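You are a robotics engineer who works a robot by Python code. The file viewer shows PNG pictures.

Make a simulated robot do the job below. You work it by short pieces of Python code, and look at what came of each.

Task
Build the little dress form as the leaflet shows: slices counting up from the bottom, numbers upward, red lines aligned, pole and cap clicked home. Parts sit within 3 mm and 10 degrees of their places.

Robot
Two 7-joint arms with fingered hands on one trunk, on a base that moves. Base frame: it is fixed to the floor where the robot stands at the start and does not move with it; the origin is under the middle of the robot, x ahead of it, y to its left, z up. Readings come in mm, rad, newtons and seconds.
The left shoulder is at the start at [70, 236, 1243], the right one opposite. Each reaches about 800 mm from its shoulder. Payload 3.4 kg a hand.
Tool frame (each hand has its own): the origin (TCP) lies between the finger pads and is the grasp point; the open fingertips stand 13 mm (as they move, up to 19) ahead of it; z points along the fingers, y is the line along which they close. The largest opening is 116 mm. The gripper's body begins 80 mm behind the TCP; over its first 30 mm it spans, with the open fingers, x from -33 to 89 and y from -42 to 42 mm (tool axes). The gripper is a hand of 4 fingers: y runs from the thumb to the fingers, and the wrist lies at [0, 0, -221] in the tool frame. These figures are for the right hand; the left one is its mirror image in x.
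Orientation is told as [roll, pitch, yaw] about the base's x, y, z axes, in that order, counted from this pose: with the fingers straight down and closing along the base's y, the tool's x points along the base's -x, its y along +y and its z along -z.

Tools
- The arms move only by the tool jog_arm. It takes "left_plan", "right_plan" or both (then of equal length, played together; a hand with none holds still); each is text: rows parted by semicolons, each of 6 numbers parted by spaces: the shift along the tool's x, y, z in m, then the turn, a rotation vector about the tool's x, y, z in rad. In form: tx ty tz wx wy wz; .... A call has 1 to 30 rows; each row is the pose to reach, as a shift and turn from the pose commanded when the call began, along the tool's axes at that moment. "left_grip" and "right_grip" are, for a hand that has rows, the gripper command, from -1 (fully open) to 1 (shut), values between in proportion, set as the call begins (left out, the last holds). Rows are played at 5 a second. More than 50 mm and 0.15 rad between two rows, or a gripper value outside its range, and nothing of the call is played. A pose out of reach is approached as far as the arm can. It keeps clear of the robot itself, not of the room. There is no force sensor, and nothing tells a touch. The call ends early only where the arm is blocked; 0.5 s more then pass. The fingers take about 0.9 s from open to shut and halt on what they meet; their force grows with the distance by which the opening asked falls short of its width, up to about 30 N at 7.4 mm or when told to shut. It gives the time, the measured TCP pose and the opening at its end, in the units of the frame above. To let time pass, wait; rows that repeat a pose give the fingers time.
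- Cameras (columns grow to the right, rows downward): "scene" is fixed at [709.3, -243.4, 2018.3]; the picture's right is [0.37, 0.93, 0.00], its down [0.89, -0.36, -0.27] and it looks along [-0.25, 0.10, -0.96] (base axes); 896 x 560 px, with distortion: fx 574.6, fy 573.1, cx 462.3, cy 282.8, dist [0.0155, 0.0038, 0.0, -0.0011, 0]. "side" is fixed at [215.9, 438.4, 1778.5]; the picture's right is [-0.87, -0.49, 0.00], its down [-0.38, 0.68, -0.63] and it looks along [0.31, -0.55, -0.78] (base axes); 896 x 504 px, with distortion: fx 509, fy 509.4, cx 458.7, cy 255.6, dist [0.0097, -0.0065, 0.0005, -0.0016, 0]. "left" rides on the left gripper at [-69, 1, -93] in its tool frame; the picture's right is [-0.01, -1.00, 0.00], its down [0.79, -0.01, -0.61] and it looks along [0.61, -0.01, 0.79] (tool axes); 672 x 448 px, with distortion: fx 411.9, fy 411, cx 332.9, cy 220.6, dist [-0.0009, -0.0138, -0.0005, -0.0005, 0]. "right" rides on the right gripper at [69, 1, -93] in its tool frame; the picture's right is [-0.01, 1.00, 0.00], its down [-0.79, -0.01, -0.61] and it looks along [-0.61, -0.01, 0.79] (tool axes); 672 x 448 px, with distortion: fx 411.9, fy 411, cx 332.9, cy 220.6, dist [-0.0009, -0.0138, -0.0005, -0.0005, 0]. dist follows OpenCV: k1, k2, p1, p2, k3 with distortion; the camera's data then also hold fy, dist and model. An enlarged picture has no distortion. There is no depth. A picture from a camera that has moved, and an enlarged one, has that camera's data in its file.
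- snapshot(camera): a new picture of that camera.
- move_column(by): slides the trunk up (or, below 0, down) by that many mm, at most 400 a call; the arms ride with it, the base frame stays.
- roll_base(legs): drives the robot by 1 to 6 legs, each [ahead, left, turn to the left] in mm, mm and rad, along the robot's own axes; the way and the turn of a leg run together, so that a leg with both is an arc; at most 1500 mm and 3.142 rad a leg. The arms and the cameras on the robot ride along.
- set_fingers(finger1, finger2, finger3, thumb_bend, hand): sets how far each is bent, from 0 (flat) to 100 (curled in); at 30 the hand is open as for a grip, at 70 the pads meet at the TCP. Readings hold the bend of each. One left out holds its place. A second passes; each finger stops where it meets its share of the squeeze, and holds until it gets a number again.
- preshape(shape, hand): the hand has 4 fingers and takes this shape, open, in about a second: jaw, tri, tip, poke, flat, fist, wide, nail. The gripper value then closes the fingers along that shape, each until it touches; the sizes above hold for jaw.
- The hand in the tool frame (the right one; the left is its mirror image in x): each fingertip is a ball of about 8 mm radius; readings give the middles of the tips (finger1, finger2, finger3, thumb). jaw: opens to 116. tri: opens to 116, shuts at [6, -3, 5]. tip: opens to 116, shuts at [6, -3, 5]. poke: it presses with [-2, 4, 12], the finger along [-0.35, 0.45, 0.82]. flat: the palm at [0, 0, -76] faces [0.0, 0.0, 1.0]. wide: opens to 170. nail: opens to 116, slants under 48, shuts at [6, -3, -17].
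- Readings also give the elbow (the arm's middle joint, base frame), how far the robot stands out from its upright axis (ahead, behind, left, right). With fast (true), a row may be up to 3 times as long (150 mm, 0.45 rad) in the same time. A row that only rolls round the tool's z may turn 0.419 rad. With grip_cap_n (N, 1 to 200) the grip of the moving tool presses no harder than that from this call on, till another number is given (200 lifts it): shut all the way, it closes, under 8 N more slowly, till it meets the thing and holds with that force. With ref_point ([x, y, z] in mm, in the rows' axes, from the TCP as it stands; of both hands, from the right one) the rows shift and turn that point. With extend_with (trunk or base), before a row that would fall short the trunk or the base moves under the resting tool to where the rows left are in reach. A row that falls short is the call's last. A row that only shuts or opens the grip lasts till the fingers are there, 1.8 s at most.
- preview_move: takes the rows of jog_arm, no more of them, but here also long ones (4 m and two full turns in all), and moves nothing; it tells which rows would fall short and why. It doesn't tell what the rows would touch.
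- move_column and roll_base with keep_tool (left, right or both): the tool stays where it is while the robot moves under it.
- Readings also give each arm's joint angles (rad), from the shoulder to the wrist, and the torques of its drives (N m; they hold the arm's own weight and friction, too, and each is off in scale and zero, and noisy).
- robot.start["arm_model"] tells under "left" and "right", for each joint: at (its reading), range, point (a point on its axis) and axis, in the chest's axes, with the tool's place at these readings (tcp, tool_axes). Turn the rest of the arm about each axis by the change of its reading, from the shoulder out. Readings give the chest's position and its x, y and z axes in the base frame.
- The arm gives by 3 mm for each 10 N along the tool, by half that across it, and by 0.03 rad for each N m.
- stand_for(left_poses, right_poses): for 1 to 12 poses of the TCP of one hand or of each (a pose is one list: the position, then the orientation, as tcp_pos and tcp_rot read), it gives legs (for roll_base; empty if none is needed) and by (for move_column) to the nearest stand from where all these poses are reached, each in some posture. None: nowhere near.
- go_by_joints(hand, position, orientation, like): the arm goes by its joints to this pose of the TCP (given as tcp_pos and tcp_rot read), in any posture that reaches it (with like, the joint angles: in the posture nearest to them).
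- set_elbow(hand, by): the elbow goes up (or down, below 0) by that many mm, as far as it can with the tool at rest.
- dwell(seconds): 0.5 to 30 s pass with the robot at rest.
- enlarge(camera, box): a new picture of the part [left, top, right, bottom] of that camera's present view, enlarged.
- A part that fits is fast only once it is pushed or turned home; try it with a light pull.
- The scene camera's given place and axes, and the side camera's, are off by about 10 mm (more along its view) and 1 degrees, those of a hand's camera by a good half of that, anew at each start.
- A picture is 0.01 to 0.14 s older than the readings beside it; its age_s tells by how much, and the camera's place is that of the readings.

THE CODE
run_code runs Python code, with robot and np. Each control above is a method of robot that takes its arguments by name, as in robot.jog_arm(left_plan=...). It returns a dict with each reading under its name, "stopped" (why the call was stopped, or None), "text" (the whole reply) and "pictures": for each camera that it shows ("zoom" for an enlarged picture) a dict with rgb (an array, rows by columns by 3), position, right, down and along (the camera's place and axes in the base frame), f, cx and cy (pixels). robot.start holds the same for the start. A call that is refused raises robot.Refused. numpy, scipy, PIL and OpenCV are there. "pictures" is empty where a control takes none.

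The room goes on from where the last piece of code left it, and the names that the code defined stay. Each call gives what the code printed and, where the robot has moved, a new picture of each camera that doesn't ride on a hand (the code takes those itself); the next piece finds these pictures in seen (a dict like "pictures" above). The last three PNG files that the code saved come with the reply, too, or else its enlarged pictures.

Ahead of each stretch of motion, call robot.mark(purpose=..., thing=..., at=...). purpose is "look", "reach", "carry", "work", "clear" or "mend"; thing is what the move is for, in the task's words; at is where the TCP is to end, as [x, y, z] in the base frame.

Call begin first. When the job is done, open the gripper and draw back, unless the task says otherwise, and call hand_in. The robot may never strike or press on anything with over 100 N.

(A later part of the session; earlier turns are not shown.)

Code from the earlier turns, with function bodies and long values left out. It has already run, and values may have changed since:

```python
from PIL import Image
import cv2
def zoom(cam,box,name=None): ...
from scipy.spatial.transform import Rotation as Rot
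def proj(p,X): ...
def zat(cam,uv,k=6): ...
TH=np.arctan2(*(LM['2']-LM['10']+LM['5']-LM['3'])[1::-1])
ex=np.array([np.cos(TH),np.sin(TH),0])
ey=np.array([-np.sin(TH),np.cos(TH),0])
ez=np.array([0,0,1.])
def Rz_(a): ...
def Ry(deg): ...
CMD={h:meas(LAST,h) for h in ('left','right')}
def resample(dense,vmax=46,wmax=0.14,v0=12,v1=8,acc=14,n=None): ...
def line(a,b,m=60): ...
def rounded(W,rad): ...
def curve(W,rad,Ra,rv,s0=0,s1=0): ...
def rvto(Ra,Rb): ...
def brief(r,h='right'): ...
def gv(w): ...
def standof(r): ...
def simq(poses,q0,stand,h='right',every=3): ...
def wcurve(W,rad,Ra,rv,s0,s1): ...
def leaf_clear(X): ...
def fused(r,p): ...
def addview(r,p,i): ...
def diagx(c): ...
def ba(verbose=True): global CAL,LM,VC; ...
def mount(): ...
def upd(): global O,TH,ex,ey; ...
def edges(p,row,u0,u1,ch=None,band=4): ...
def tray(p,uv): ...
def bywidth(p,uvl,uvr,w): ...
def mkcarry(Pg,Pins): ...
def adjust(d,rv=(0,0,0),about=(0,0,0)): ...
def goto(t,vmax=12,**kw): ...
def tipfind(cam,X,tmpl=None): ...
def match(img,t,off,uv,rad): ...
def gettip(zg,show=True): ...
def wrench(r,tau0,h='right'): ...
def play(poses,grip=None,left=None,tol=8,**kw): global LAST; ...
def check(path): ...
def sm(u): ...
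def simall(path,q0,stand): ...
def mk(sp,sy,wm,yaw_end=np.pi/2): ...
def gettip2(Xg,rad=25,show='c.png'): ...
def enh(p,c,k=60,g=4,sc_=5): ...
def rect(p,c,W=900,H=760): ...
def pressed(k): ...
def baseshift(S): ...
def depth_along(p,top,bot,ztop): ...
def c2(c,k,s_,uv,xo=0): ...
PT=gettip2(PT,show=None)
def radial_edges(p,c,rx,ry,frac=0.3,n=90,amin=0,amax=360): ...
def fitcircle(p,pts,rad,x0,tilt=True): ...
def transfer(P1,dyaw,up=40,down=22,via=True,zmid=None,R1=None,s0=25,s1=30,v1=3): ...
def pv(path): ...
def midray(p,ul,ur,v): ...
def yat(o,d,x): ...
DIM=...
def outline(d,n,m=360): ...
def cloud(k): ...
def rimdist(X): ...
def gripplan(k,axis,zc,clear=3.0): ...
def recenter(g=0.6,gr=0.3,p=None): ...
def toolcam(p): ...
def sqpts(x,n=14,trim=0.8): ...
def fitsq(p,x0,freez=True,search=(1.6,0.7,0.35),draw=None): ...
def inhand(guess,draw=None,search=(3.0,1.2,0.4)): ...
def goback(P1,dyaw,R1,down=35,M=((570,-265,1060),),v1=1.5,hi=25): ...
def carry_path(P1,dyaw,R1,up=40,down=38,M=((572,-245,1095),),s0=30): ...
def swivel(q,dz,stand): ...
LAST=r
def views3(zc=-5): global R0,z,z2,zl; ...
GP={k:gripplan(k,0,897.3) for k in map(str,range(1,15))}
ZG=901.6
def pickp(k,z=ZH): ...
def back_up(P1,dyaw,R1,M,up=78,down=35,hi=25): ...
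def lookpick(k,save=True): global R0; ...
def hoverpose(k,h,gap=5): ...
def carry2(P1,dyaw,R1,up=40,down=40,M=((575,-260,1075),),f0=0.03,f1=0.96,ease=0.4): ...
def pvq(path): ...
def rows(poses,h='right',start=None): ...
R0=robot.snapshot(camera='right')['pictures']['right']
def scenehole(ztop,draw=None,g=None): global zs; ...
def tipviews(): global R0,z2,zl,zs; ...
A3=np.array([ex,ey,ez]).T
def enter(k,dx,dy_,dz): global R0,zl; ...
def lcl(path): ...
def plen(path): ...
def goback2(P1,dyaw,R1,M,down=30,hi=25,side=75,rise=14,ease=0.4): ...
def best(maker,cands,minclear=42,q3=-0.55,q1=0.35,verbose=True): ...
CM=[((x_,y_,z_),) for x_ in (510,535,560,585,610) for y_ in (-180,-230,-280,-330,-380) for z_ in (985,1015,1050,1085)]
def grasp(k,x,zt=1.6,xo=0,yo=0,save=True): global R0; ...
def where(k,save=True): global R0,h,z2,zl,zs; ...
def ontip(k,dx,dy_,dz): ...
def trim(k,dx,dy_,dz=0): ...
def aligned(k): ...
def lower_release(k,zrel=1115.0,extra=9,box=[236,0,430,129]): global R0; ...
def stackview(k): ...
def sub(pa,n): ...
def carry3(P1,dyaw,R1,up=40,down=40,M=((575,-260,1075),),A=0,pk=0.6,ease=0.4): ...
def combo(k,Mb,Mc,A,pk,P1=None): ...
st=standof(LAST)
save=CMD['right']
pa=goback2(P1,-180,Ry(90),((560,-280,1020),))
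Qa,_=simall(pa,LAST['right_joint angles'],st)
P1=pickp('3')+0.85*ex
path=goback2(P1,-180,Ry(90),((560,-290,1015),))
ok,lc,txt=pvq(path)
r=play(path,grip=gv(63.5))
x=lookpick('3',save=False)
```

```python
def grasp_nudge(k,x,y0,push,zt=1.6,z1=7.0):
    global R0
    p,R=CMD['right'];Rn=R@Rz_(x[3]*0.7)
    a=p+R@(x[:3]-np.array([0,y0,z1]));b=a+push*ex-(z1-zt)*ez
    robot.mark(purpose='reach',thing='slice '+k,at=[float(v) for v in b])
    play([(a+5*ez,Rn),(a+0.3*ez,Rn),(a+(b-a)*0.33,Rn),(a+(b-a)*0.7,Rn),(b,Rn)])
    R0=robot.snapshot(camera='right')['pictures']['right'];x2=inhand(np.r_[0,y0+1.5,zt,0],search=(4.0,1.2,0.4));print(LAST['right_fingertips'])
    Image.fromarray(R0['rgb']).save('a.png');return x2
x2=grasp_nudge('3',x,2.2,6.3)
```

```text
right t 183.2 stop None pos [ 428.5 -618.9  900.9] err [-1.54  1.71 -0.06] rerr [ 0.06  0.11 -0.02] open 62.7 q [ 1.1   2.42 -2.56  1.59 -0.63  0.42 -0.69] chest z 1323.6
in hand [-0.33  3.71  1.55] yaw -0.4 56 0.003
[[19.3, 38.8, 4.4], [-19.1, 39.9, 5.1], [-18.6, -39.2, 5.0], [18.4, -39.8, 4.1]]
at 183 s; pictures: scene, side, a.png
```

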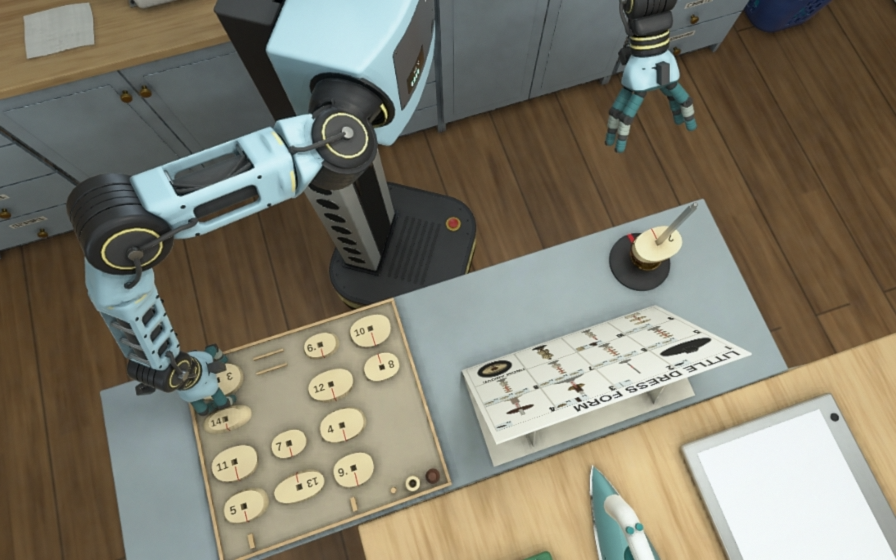

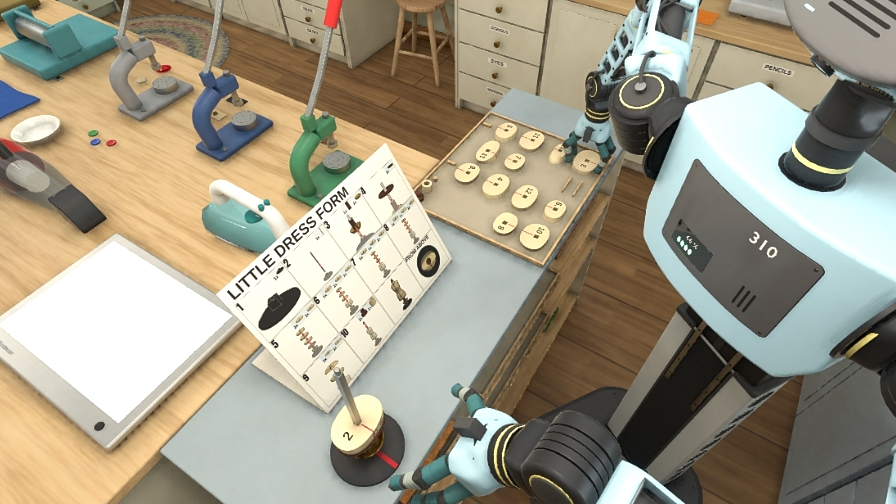

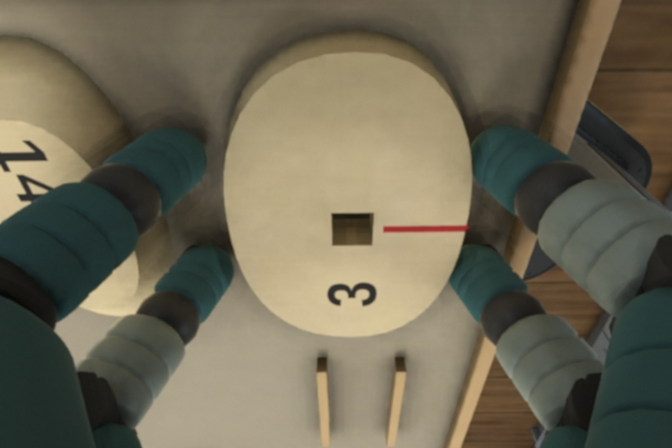

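```python
def shut(k,g):
    global R0
    r=play([CMD['right']],grip=1,grip_cap_n=10)
    R0=robot.snapshot(camera='right')['pictures']['right'];h=inhand(g,search=(4.0,1.2,0.4));print(r['right_fingertips']);return h
h=shut('3',x2+np.array([0,-1.5,0,0]))
assert abs(h[3])<0.06 and 0<h[2]<3.5
p,R=CMD['right'];Pm=np.array([548,-455,972.])
P_,s_=rounded([p,p+40*ez,Pm],[25])
path=resample([(a,R) for a in P_],vmax=48,v0=10,v1=10,acc=10);ok,lc,txt=pvq(path);assert ok
P1,dy,R1=hoverpose('3',h,gap=3)
robot.mark(purpose='carry',thing='slice 3',at=[float(v) for v in P1])
r=play(path)
R0=robot.snapshot(camera='right')['pictures']['right'];h=inhand(h)
st=standof(r);P1,dy,R1=hoverpose('3',h,gap=3)
def carry_on(P1,R1,M,down=40):
    p,R=CMD['right'];P,s_=rounded([p]+[np.array(m,float) for m in M]+[P1+[0,0,down],P1],[160]*len(M)+[25]);u=np.clip(s_/(s_[-1]-down),0,1);rv=rvto(R,R1)
    return resample([(a,Rot.from_rotvec(rv*k).as_matrix()@R) for a,k in zip(P,u)],vmax=48,wmax=0.145,v0=12,v1=1.5,acc=9)
pb=carry_on(P1,R1,((570,-260,1030),));print(len(pb),lcl(pb),pvq(pb)[2][:100],r['right_elbow'])
for dz in (0,-15,-30,-45,-60):
    q,got=swivel(r['right_joint angles'],dz,st) if dz else (r['right_joint angles'],0);Q,E=simall(pb,q,st);print(dz,round(got),'q1min %.2f q3max %.2f E %.1f'%(Q[:,0].min(),Q[:,2].max(),E.max()),Q[-1].round(2))
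```

```text
right t 184.3 stop None pos [ 429.9 -618.9  901.5] err [-0.14  1.71  0.54] rerr [ 0.06  0.11 -0.02] open 55.1 q [ 1.1   2.42 -2.56  1.59 -0.63  0.41 -0.68] chest z 1323.6
in hand [0.17 1.78 1.69] yaw 1.07 56 0.003
[[19.7, 36.5, 4.7], [-19.5, 35.6, 5.3], [-19.5, -36.1, 4.2], [18.9, -35.1, 4.1]]
right t 187.2 stop None pos [ 545.8 -453.3  972.8] err [-2.2  1.7  0.8] rerr [-0.05  0.23 -0.02] open 53.1 q [ 0.27  2.3  -1.73  2.03 -0.56  0.3  -0.15] chest z 1323.0
in hand [0.5  1.65 1.28] yaw 1.38 55 0.015
21 50.075530171421626 every row is in reach
right fingertips at the last pose, as now bent (base frame): [[465.0, 242.0, 1 [440.1, -415.8, 1478.8]
0 0 q1min -1.14 q3max 1.30 E 78.6 [-1.14  2.56  1.22  1.42 -1.22  1.38  1.73]
-15 -15 q1min -1.14 q3max 1.30 E 78.6 [-1.14  2.56  1.22  1.42 -1.22  1.38  1.73]
-30 -30 q1min 0.55 q3max -0.65 E 0.0 [ 1.57  0.12 -1.12  0.72 -1.92  1.87  1.52]
-45 -46 q1min 0.81 q3max -0.92 E 0.0 [ 1.58  0.13 -1.15  0.72 -1.88  1.85  1.52]
-60 -60 q1min 0.95 q3max -1.08 E 0.0 [ 1.61  0.14 -1.24  0.72 -1.8   1.83  1.53]
at 187 s; pictures: scene, side, 588_zoom.png, 592_zoom.png
```

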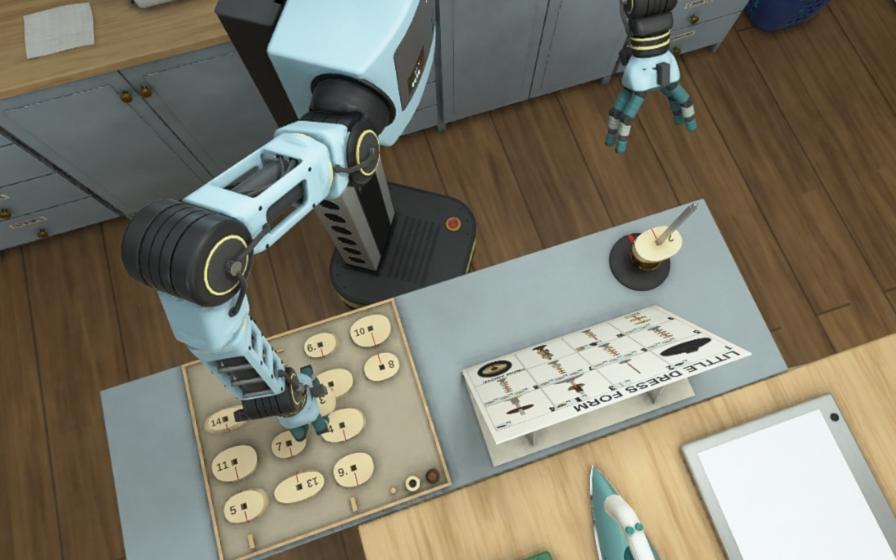

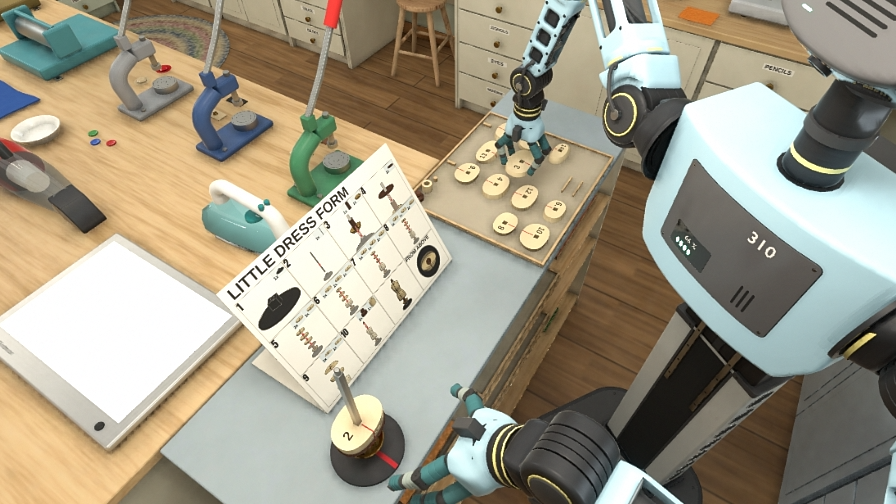

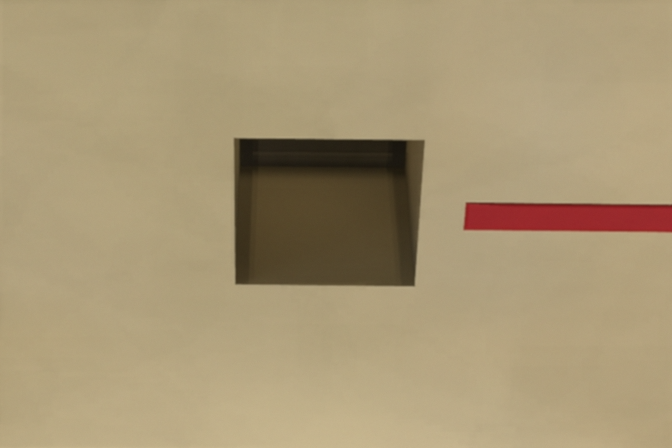

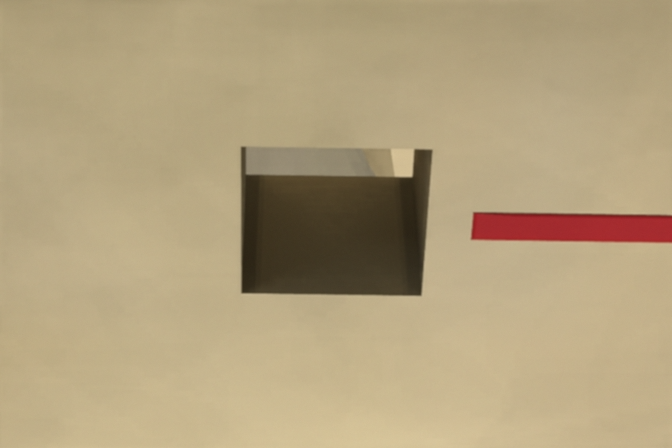

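```python
r=robot.set_elbow(hand='right',by=-50);LAST=r;brief(r);print(r['text'].split('\n')[0])
ok,lc,txt=pvq(pb);Q,E=simall(pb,r['right_joint angles'],standof(r));print(ok,lc,Q[:,0].min(),Q[:,2].max());assert ok and Q[:,0].min()>0.4
r=play(pb)
w=where('3')
```

```text
right t 188.7 stop None pos [ 545.9 -453.4  972.5] err [-2.1  1.6  0.5] rerr [-0.05  0.23 -0.02] open 53.1 q [ 0.92  2.43 -1.94  2.02 -1.37  0.67  0.4 ] chest z 1323.0
clock: 188.7
True 50 0.8321947003314284 -0.9508096580752284
right t 194.4 stop None pos [ 500.6  262.  1195. ] err [-1.52  2.31  0.61] rerr [-0.12 -0.23  0.03] open 52.9 q [ 1.69  0.17 -1.42  0.78 -1.62  1.77  1.57] chest z 1323.5
in hand [0.04 1.33 2.09] yaw 1.48 56 0.007
scene hole ex -1.13 ey 0.86 yaw -0.16 56 0.049
left: line h 81 px, ztop 1196.3 (by reading 1195.4), gap over tip 6.2, ey 1.29 | scene -1.03 0.76
at 194 s; pictures: scene, side, a.png
```

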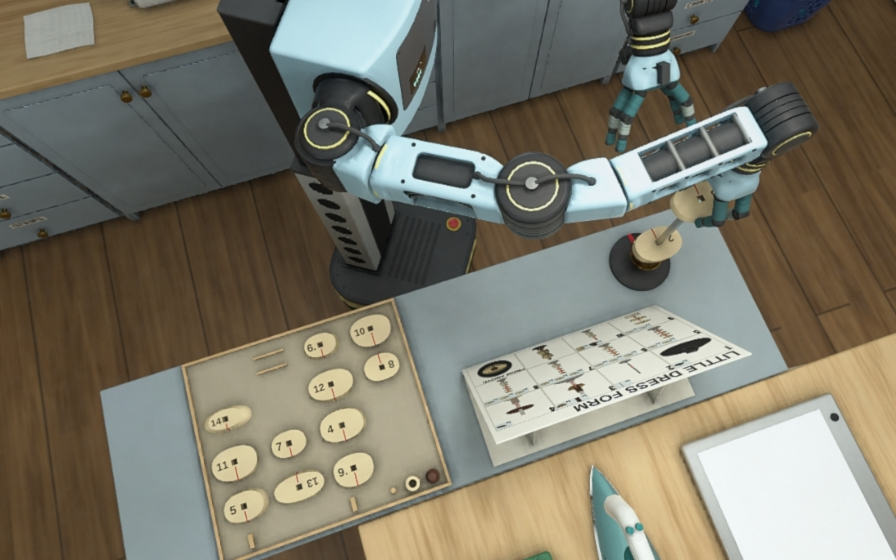

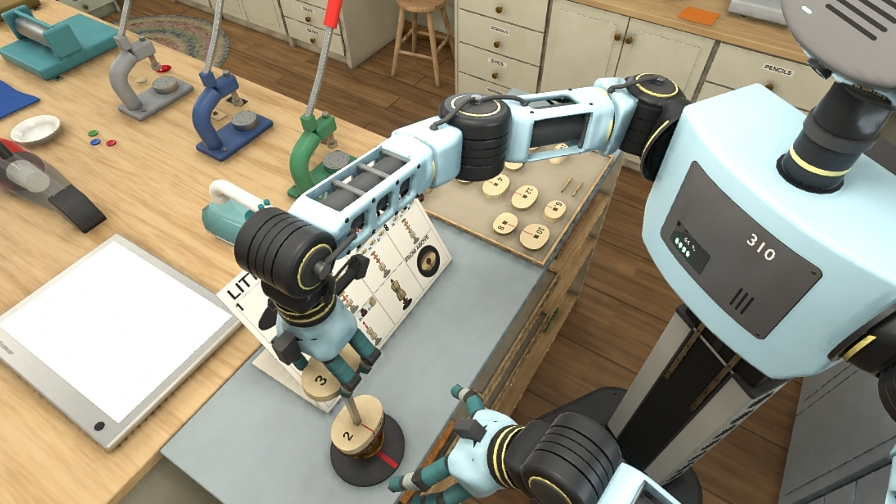

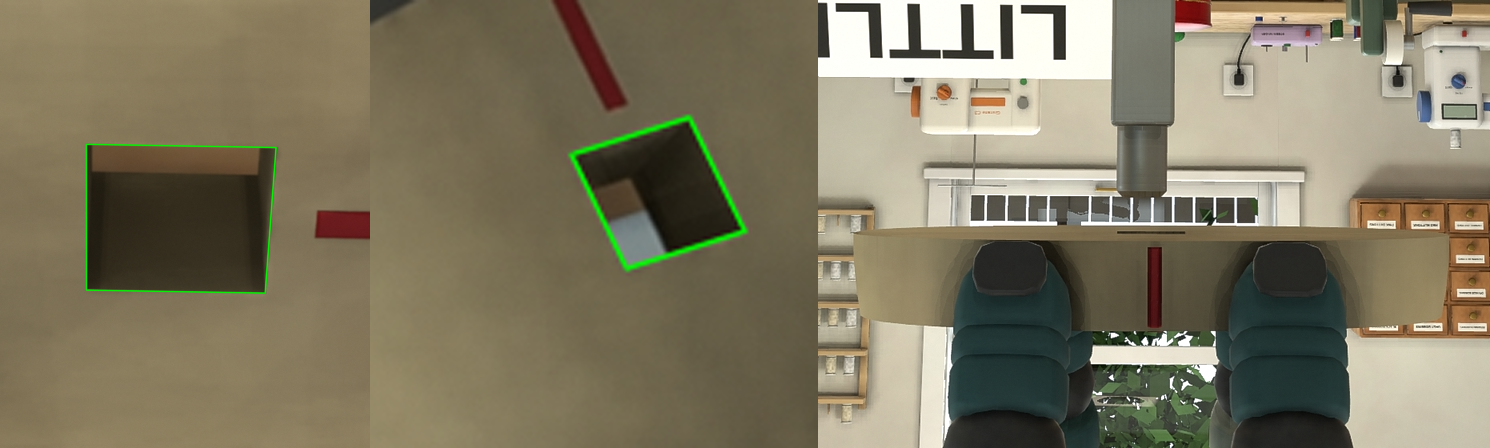

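```python
ontip('3',0.8,-0.8,14.3)
w=where('3')
```

```text
right t 195.9 stop None pos [ 500.6  258.9 1181.1] err [-2.29  0.05  1.01] rerr [-0.23 -0.22  0.03] open 52.9 q [ 1.66  0.21 -1.43  0.83 -1.62  1.75  1.59] chest z 1323.5
in hand [-0.15  1.33  2.3 ] yaw 1.62 56 0.015
scene hole ex -0.11 ey -1.77 yaw 0.14 56 0.035
left: line h 78 px, ztop 1181.2 (by reading 1181.3), gap over tip -8.9, ey -1.95 | scene -0.01 -1.87
at 196 s; pictures: scene, side, a.png
```

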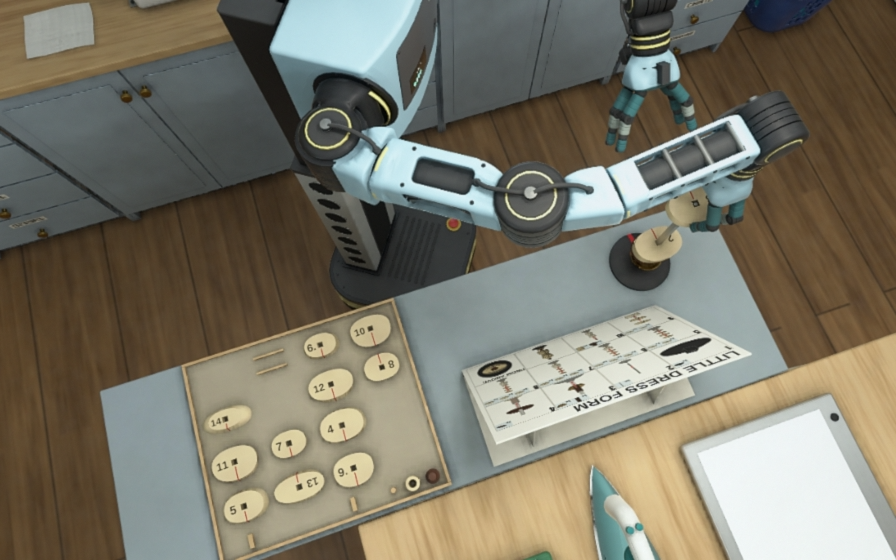

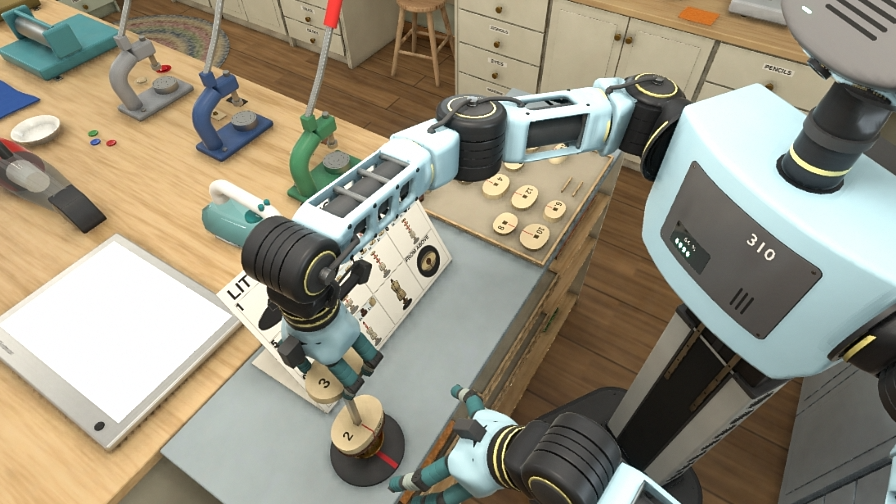

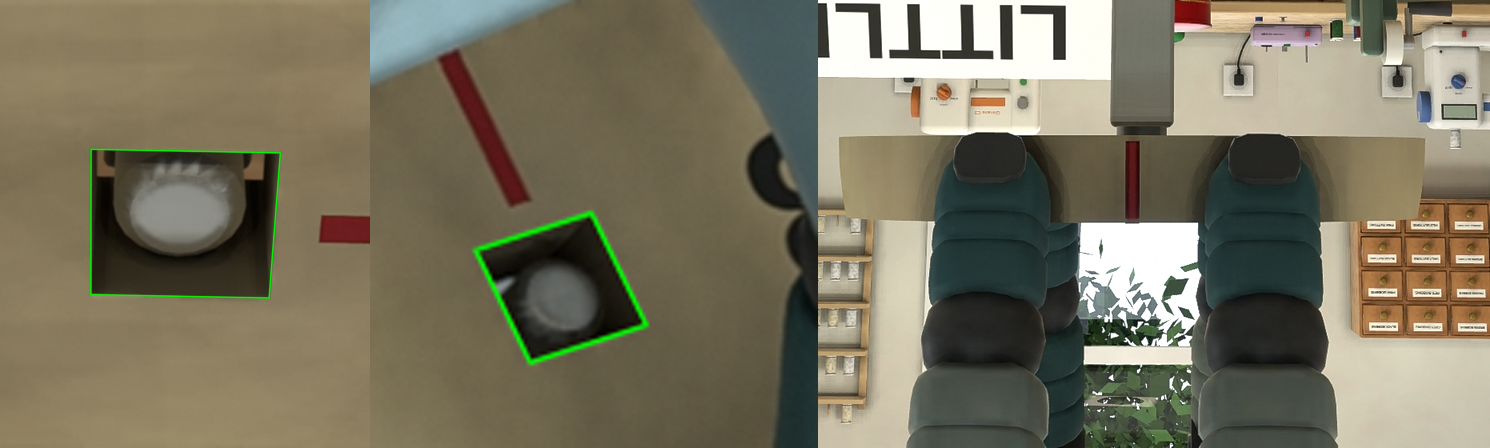

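```python
trim('3',0.0,1.7,1.0)
w=where('3')
```

```text
right t 196.5 stop None pos [ 501.5  259.7 1181.4] err [-1.46 -0.85  2.31] rerr [-0.23 -0.22 -0.08] open 52.9 q [ 1.66  0.2  -1.43  0.82 -1.62  1.75  1.59] chest z 1323.5
in hand [-0.14  1.33  2.31] yaw 1.34 56 0.008
scene hole ex 0.27 ey -1.20 yaw 0.00 56 0.026
left: line h 78 px, ztop 1180.9 (by reading 1181.6), gap over tip -9.2, ey -1.37 | scene 0.37 -1.30
at 196 s; pictures: scene, side, a.png
```

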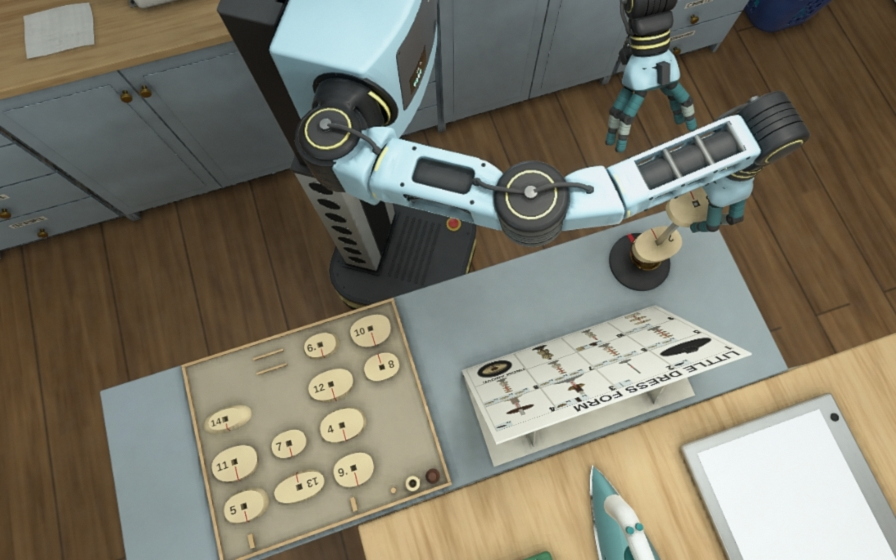

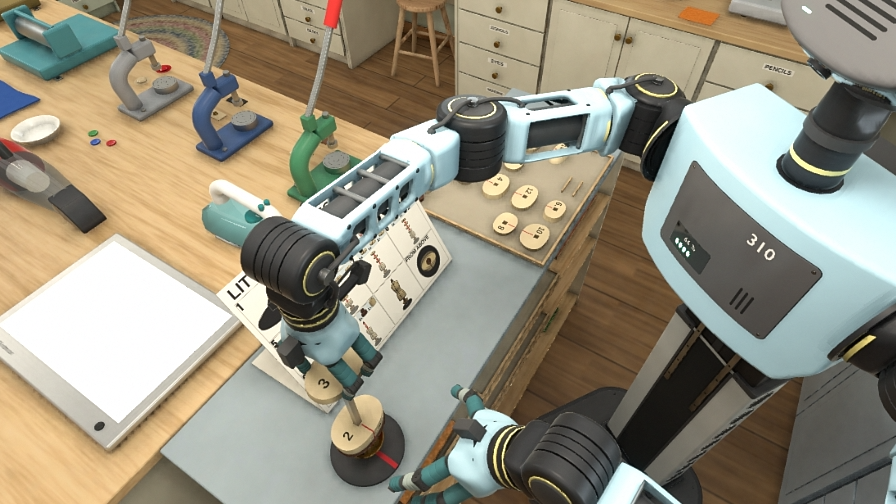

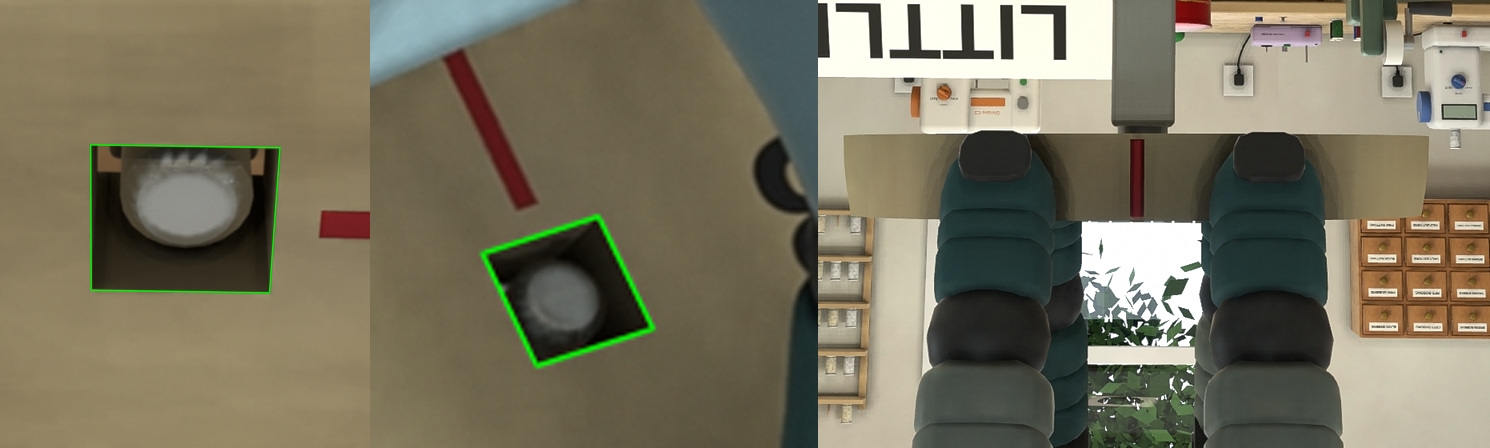

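```python
trim('3',-0.35,1.15,0.5)
w=where('3')
```

```text
right t 196.9 stop None pos [ 500.5  261.2 1179.7] err [-2.17 -0.52  1.11] rerr [-0.23 -0.22  0.03] open 52.9 q [ 1.66  0.19 -1.43  0.81 -1.62  1.75  1.58] chest z 1323.5
in hand [-0.07  1.34  2.25] yaw 1.57 56 0.018
scene hole ex -0.12 ey 0.32 yaw -0.06 56 0.029
left: line h 78 px, ztop 1180.1 (by reading 1180.0), gap over tip -10.0, ey 0.24 | scene -0.02 0.22
at 197 s; pictures: scene, side, a.png
```

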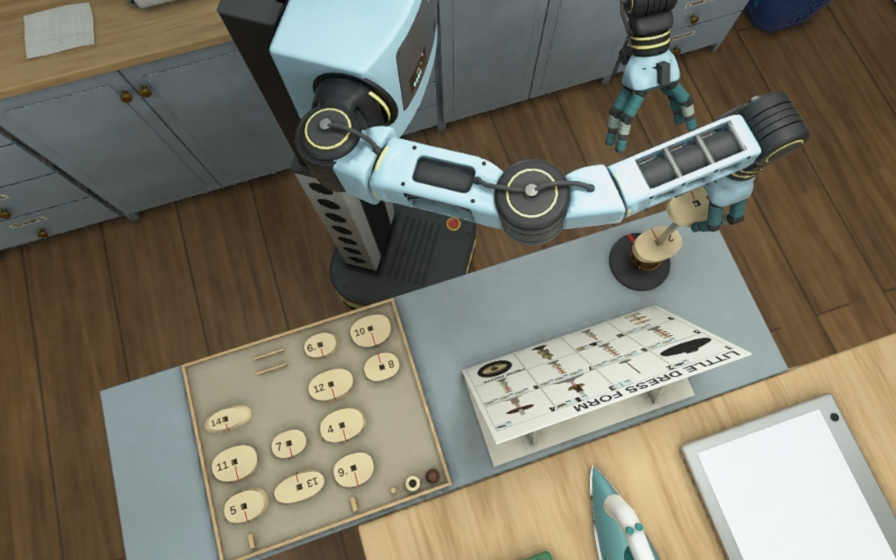

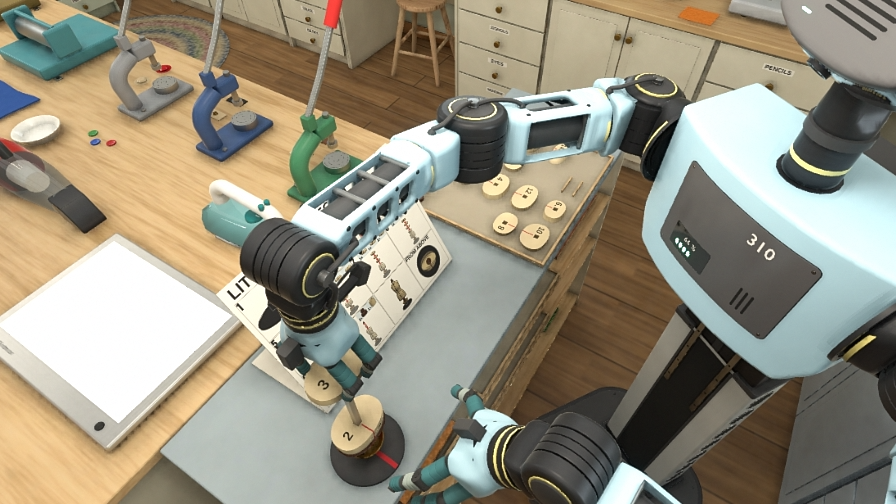

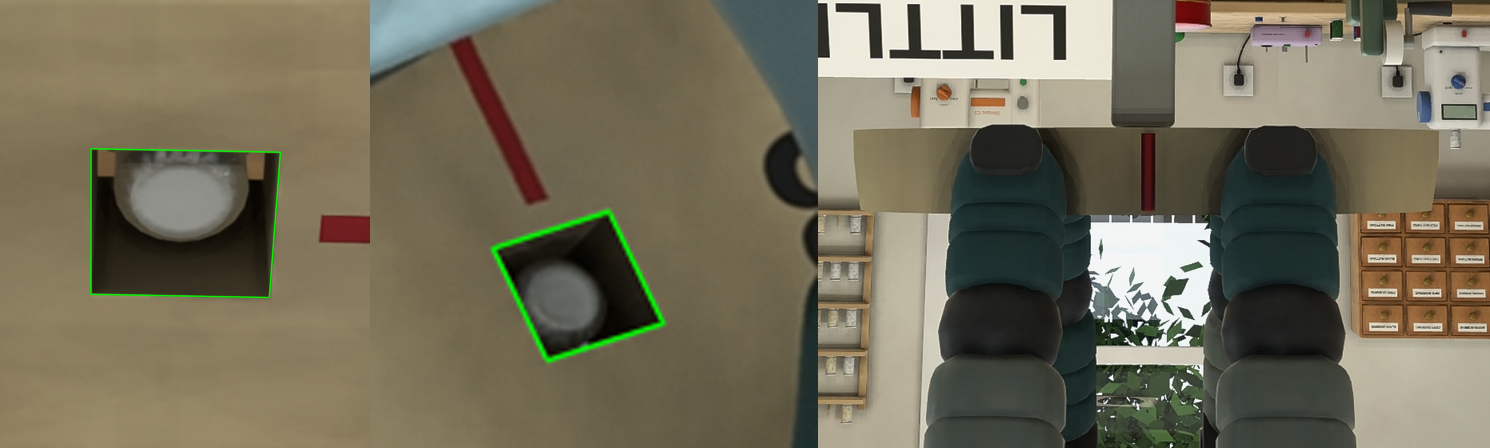

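```python
def ztop_left(k):
    zl=zoom('left',[248,270,418,383]);im=zl['rgb'].astype(float)[:,295:360]
    m=((im[...,0]>1.75*im[...,1])&(im[...,0]>35));m[:40]=0
    n,lab,stt,cen=cv2.connectedComponentsWithStats(m.astype(np.uint8));i=1+np.argmax(stt[1:,4]);vm=stt[i,1]+(stt[i,3]-1)/2
    return 1176.6+(vm-187.5)*(265-(DIM[str(int(k)-1)][0]+DIM[k][0])/2)/1677+5.7
def finish(k,dx,dy_,zt,**kw):
    """from on the tip: onto the square part, check, down the pole, let go"""
    enter(k,dx,dy_,zt-1174.3);z1=ztop_left(k);h2=inhand(h);print('top now %.1f'%z1)
    assert z1<1176.3 and h2[2]>h[2]-1.3,'not entered'
    aligned(k);lower_release(k,**kw)
finish('3',0,-0.1,w[2])
```

```text
right t 197.9 stop None pos [ 501.8  262.  1175.5] err [-0.86  0.38  2.66] rerr [-0.23 -0.22 -0.08] open 52.9 q [ 1.65  0.19 -1.43  0.8  -1.63  1.74  1.58] chest z 1324.6
in hand [0.01 1.39 2.17] yaw 1.63 53 0.018
top now 1174.8
aligned (cmd frame) [ 3.35  0.93 -7.52]
right t 199.4 stop None pos [ 502.2  262.2 1118. ] err [-0.46  0.58  3.  ] rerr [-0.23 -0.22  0.03] open 52.9 q [ 1.55  0.22 -1.46  0.85 -1.66  1.64  1.6 ] chest z 1324.6
right t 200.4 stop None pos [ 502.4  262.5 1116.4] err [-0.26  0.88  1.4 ] rerr [-0.12 -0.34  0.03] open 67.5 q [ 1.55  0.22 -1.46  0.85 -1.66  1.64  1.6 ] chest z 1322.5
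at 200 s; pictures: scene, side, a.png
```

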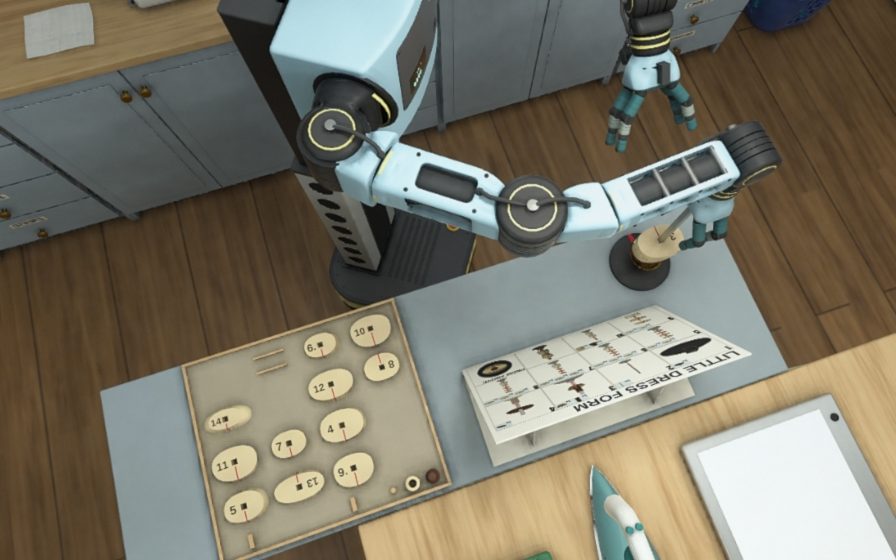

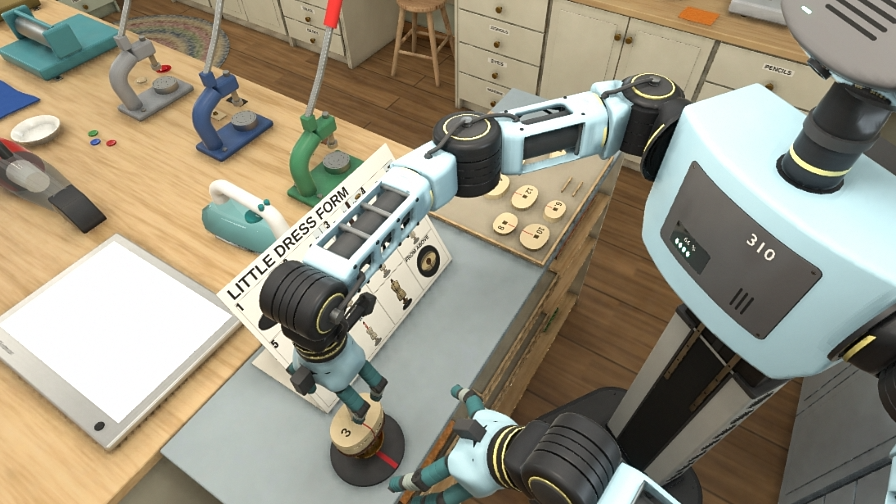

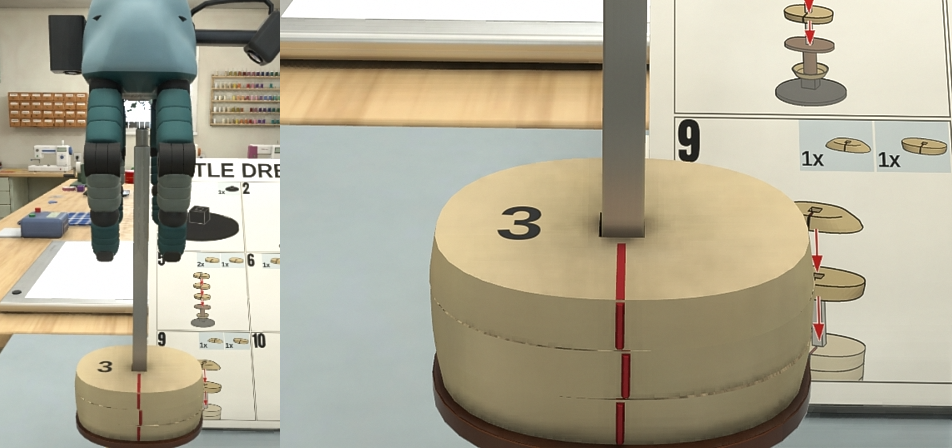

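```python
PC={270:PT+3.3*ex-1.0*ey,90:PT+3.3*ex+0.4*ey}
def yawnow(): R=CMD['right'][1];return round((np.degrees(np.arctan2(R[1,1],R[0,1]))-90-np.degrees(TH))%360/90)*90
def reach(k,dP=np.zeros(3),op=None,**kw):
    P1=pickp(k)+dP;dy=90-yawnow()
    path=best(lambda M:goback2(P1,dy,Ry(90),M,**kw),CM)
    robot.mark(purpose='reach',thing='slice '+k,at=[float(v) for v in pickp(k,ZG)])
    play(path,grip=gv(op or GP[k]['open']));x=lookpick(k,save=False);Image.fromarray(R0['rgb']).save('b.png')
    X=gettip2(PT,show=None);assert np.linalg.norm(X-PT)<0.4,'pole moved'
    return x
def bring(k,h_,gap=3):
    global h
    h=h_;P1,dy,R1=hoverpose(k,h,gap=gap)
    path=best(lambda M:carry2(P1,dy,R1,M=M),CM)
    robot.mark(purpose='carry',thing='slice '+k,at=[float(v) for v in P1]);play(path)
    h0=h.copy();w=where(k);R=CMD['right'][1];pr=(R@(h[:3]-h0[:3]))@A3
    print('shift in hand (ex,ey,z)',pr,'z excess %.1f'%(w[2]-0.4-(CMD['right'][0][2]-h[2])-3.0));return w,pr
x=reach('4');assert abs(x[0])<3 and abs(x[1]-GP['4']['off'])<3 and abs(x[3])<0.05
h=grasp('4',x,save=False);assert abs(h[3])<0.07 and 0<h[2]<3.5
w,pr=bring('4',h)
```

```text
path 20 rows len 757 leaflet 47 ((560, -330, 985),) score 0.88 q end [ 1.33  2.25 -2.12  1.82 -1.6   0.83  0.53] every row is in reach
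right t 205.6 stop None pos [ 590.4 -419.2  915.5] err [-2.6   3.11 -1.1 ] rerr [0.12 0.05 0.15] open 60.4 q [ 1.29  2.23 -2.11  1.84 -1.59  0.79  0.56] chest z 1325.3
in hand [ 2.02 -3.16 16.26] yaw -0.09 56 0.005
expected [ 2.66 -2.51 15.9 ]
tip -0.6 -0.42 1178.1 gap 0.06
right t 206.5 stop None pos [ 594.6 -420.7  901.5] err [-0.66  3.74 -0.44] rerr [0.12 0.17 0.09] open 60.4 q [ 1.31  2.18 -2.16  1.79 -1.58  0.75  0.55] chest z 1325.3
right t 207.5 stop None pos [ 594.7 -421.   901.6] err [-0.56  3.44 -0.34] rerr [0.12 0.17 0.09] open 49.6 q [ 1.31  2.18 -2.16  1.79 -1.58  0.75  0.55] chest z 1325.3
in hand [-0.1  -0.46  2.03] yaw -0.5 56 0.005
[[18.8, 33.3, 5.4], [-18.4, 33.8, 5.2], [-19.3, -32.2, 4.1], [18.9, -32.4, 4.1]]
path 28 rows len 807 leaflet 43 ((535, -180, 1015),) score 0.85 q end [ 1.69  0.16 -1.44  0.72 -1.6   1.75 -1.57] every row is in reach
right t 214.7 stop None pos [ 500.2  257.7 1195.6] err [-1.45 -2.17  0.46] rerr [0.35 0.1  0.23] open 49.1 q [ 1.67  0.2  -1.38  0.83 -1.64  1.78 -1.52] chest z 1324.2
in hand [-0.08 -0.15  3.27] yaw -0.47 56 0.016
scene hole ex -0.46 ey -2.11 yaw -0.73 56 0.06
left: line h 80 px, ztop 1196.1 (by reading 1194.8), gap over tip 6.0, ey -1.17 | scene -0.36 -2.21
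shift in hand (ex,ey,z) [ 0.31  0.02 -1.23] z excess 0.8
at 215 s; pictures: scene, side, b.png, a.png
```

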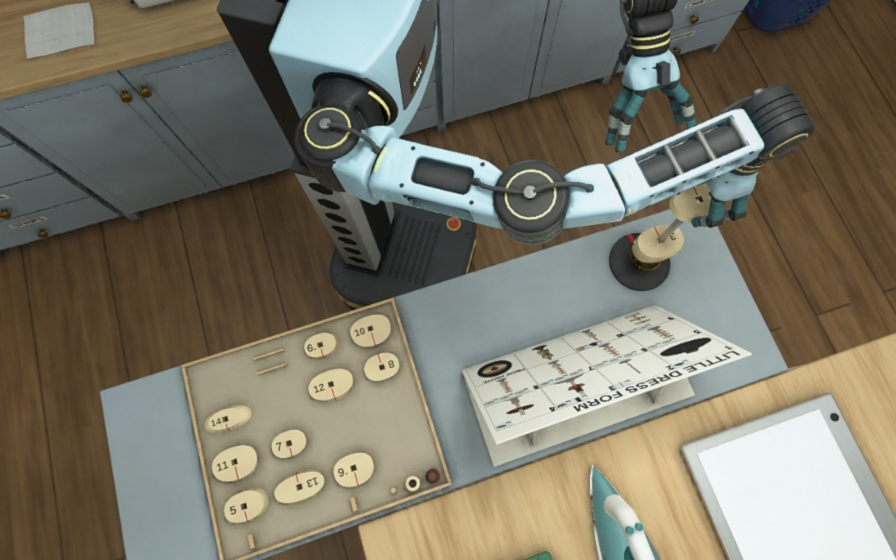

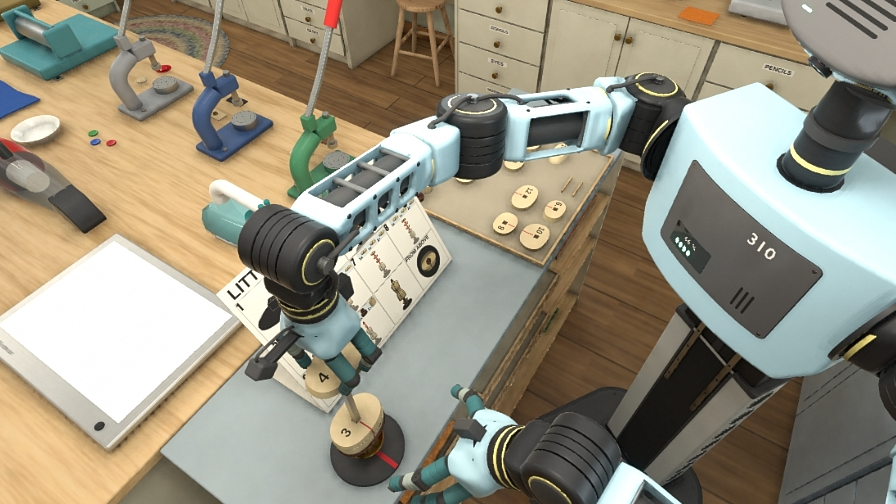

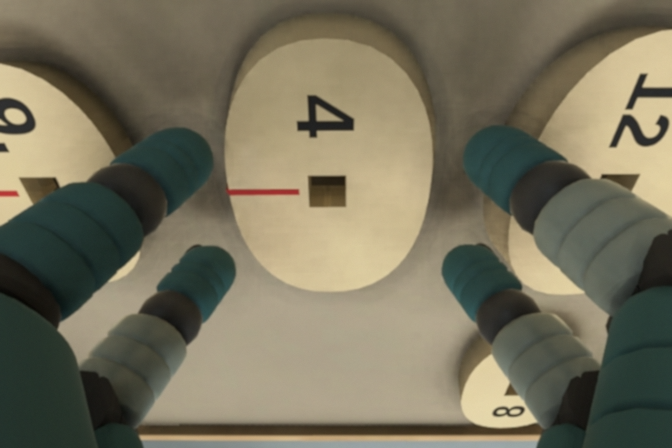

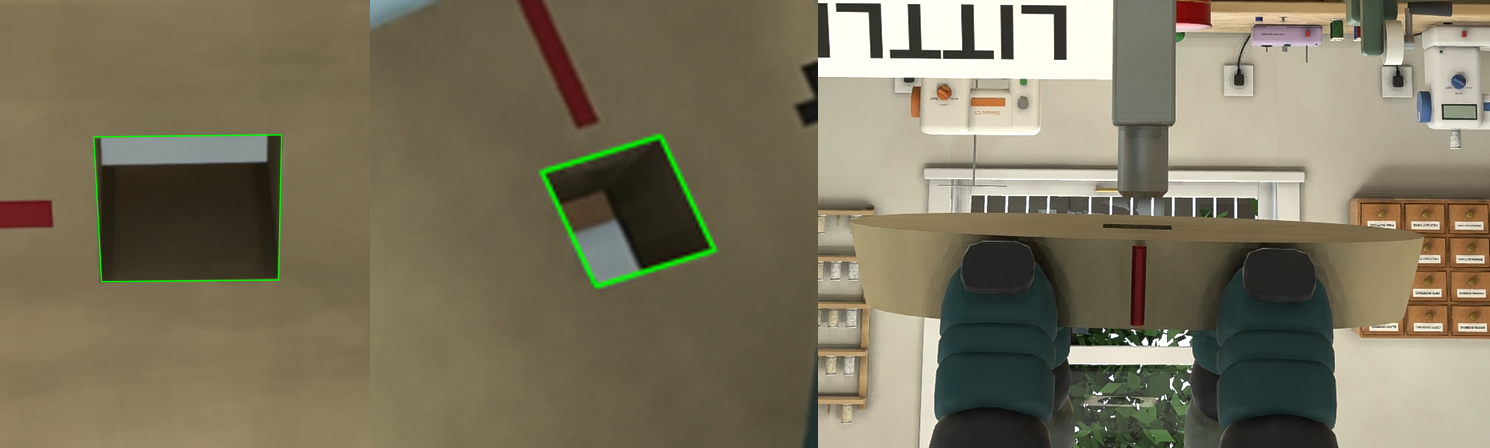

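```python
z2=toolcam(zat('right',proj(toolcam(R0),h[:3]),6))
zz=zoom('left',[255,315,405,365]);print(zz['rgb'].shape)
Image.fromarray(z2['rgb']).save('a.png');Image.fromarray(zz['rgb']).save('b.png');Image.fromarray(R0['rgb']).save('c.png')
print(mount()[0],LAST['right_fingertips'],LAST['right_bend'])
for row in (128,135,142): print(edges(z2,row,190,490,band=2))
```

```text
(448, 672, 3)
[ 66.18   0.21 -83.29] [[18.5, 33.3, 4.0], [-18.7, 33.2, 3.7], [-19.3, -32.2, 4.1], [18.9, -32.4, 4.1]] [53.0, 53.0, 53.0, 52.0]
[(np.float64(206.85), np.float64(31.4)), (np.float64(216.34), np.float64(65.8)), (np.float64(437.78), np.float64(65.9)), (np.float64(458.16), np.float64(42.9))]
[(np.float64(207.03), np.float64(26.3)), (np.float64(216.64), np.float64(71.4)), (np.float64(437.57), np.float64(69.2)), (np.float64(457.72), np.float64(46.8))]
[(np.float64(207.69), np.float64(32.1)), (np.float64(216.84), np.float64(71.2)), (np.float64(437.36), np.float64(73.2)), (np.float64(457.62), np.float64(46.3))]
at 215 s; pictures: a.png, b.png, c.png
```

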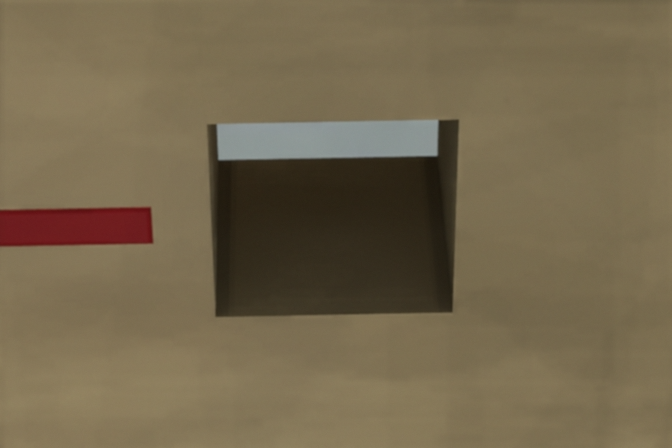

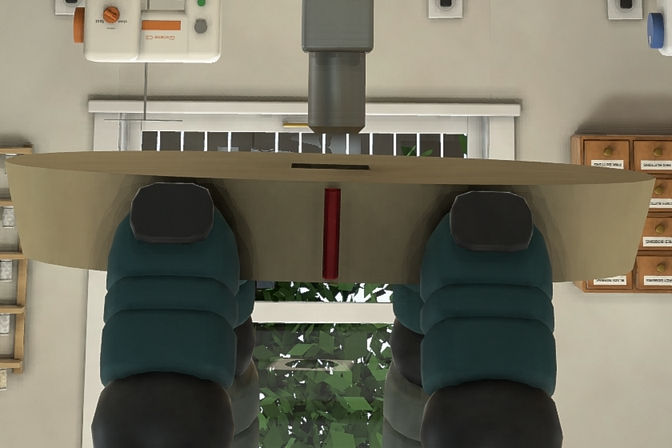

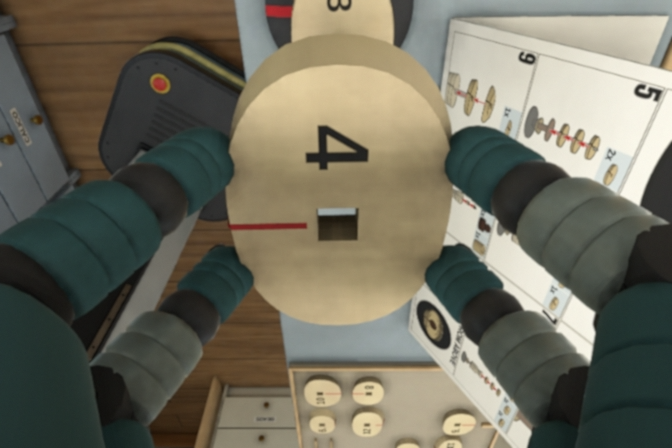

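```python
def ontip(k,dx,dy_,dz,tx=0,ty=0):
    t=adjust(dx*ex+dy_*ey-dz*ez,rv=np.radians(tx*ex+ty*ey),about=h[:3]+[0,0,6])
    robot.mark(purpose='carry',thing='slice %s onto the pole'%k,at=[float(v) for v in t[0]])
    play([(t[0]+(dz-1.5)*ez,t[1]),(t[0]+dz*0.65*ez,t[1]),(t[0]+dz*0.32*ez,t[1]),(t[0]+dz*0.08*ez,t[1]),t])
ontip('4',0.4,0.5,13.0,tx=-1.0,ty=-2.4)
w=where('4')
```

```text
right t 216.1 stop None pos [ 500.1  261.2 1182.1] err [-1.6   0.67 -0.04] rerr [ 0.1  -0.29  0.08] open 49.1 q [ 1.66  0.18 -1.41  0.82 -1.67  1.77 -1.51] chest z 1324.2
in hand [-0.09 -0.15  3.33] yaw -0.68 56 0.028
scene hole ex -0.39 ey 0.70 yaw 0.17 56 0.029
left: line h 78 px, ztop 1181.2 (by reading 1181.3), gap over tip -8.9, ey 0.37 | scene -0.29 0.60
at 216 s; pictures: scene, side, a.png
```

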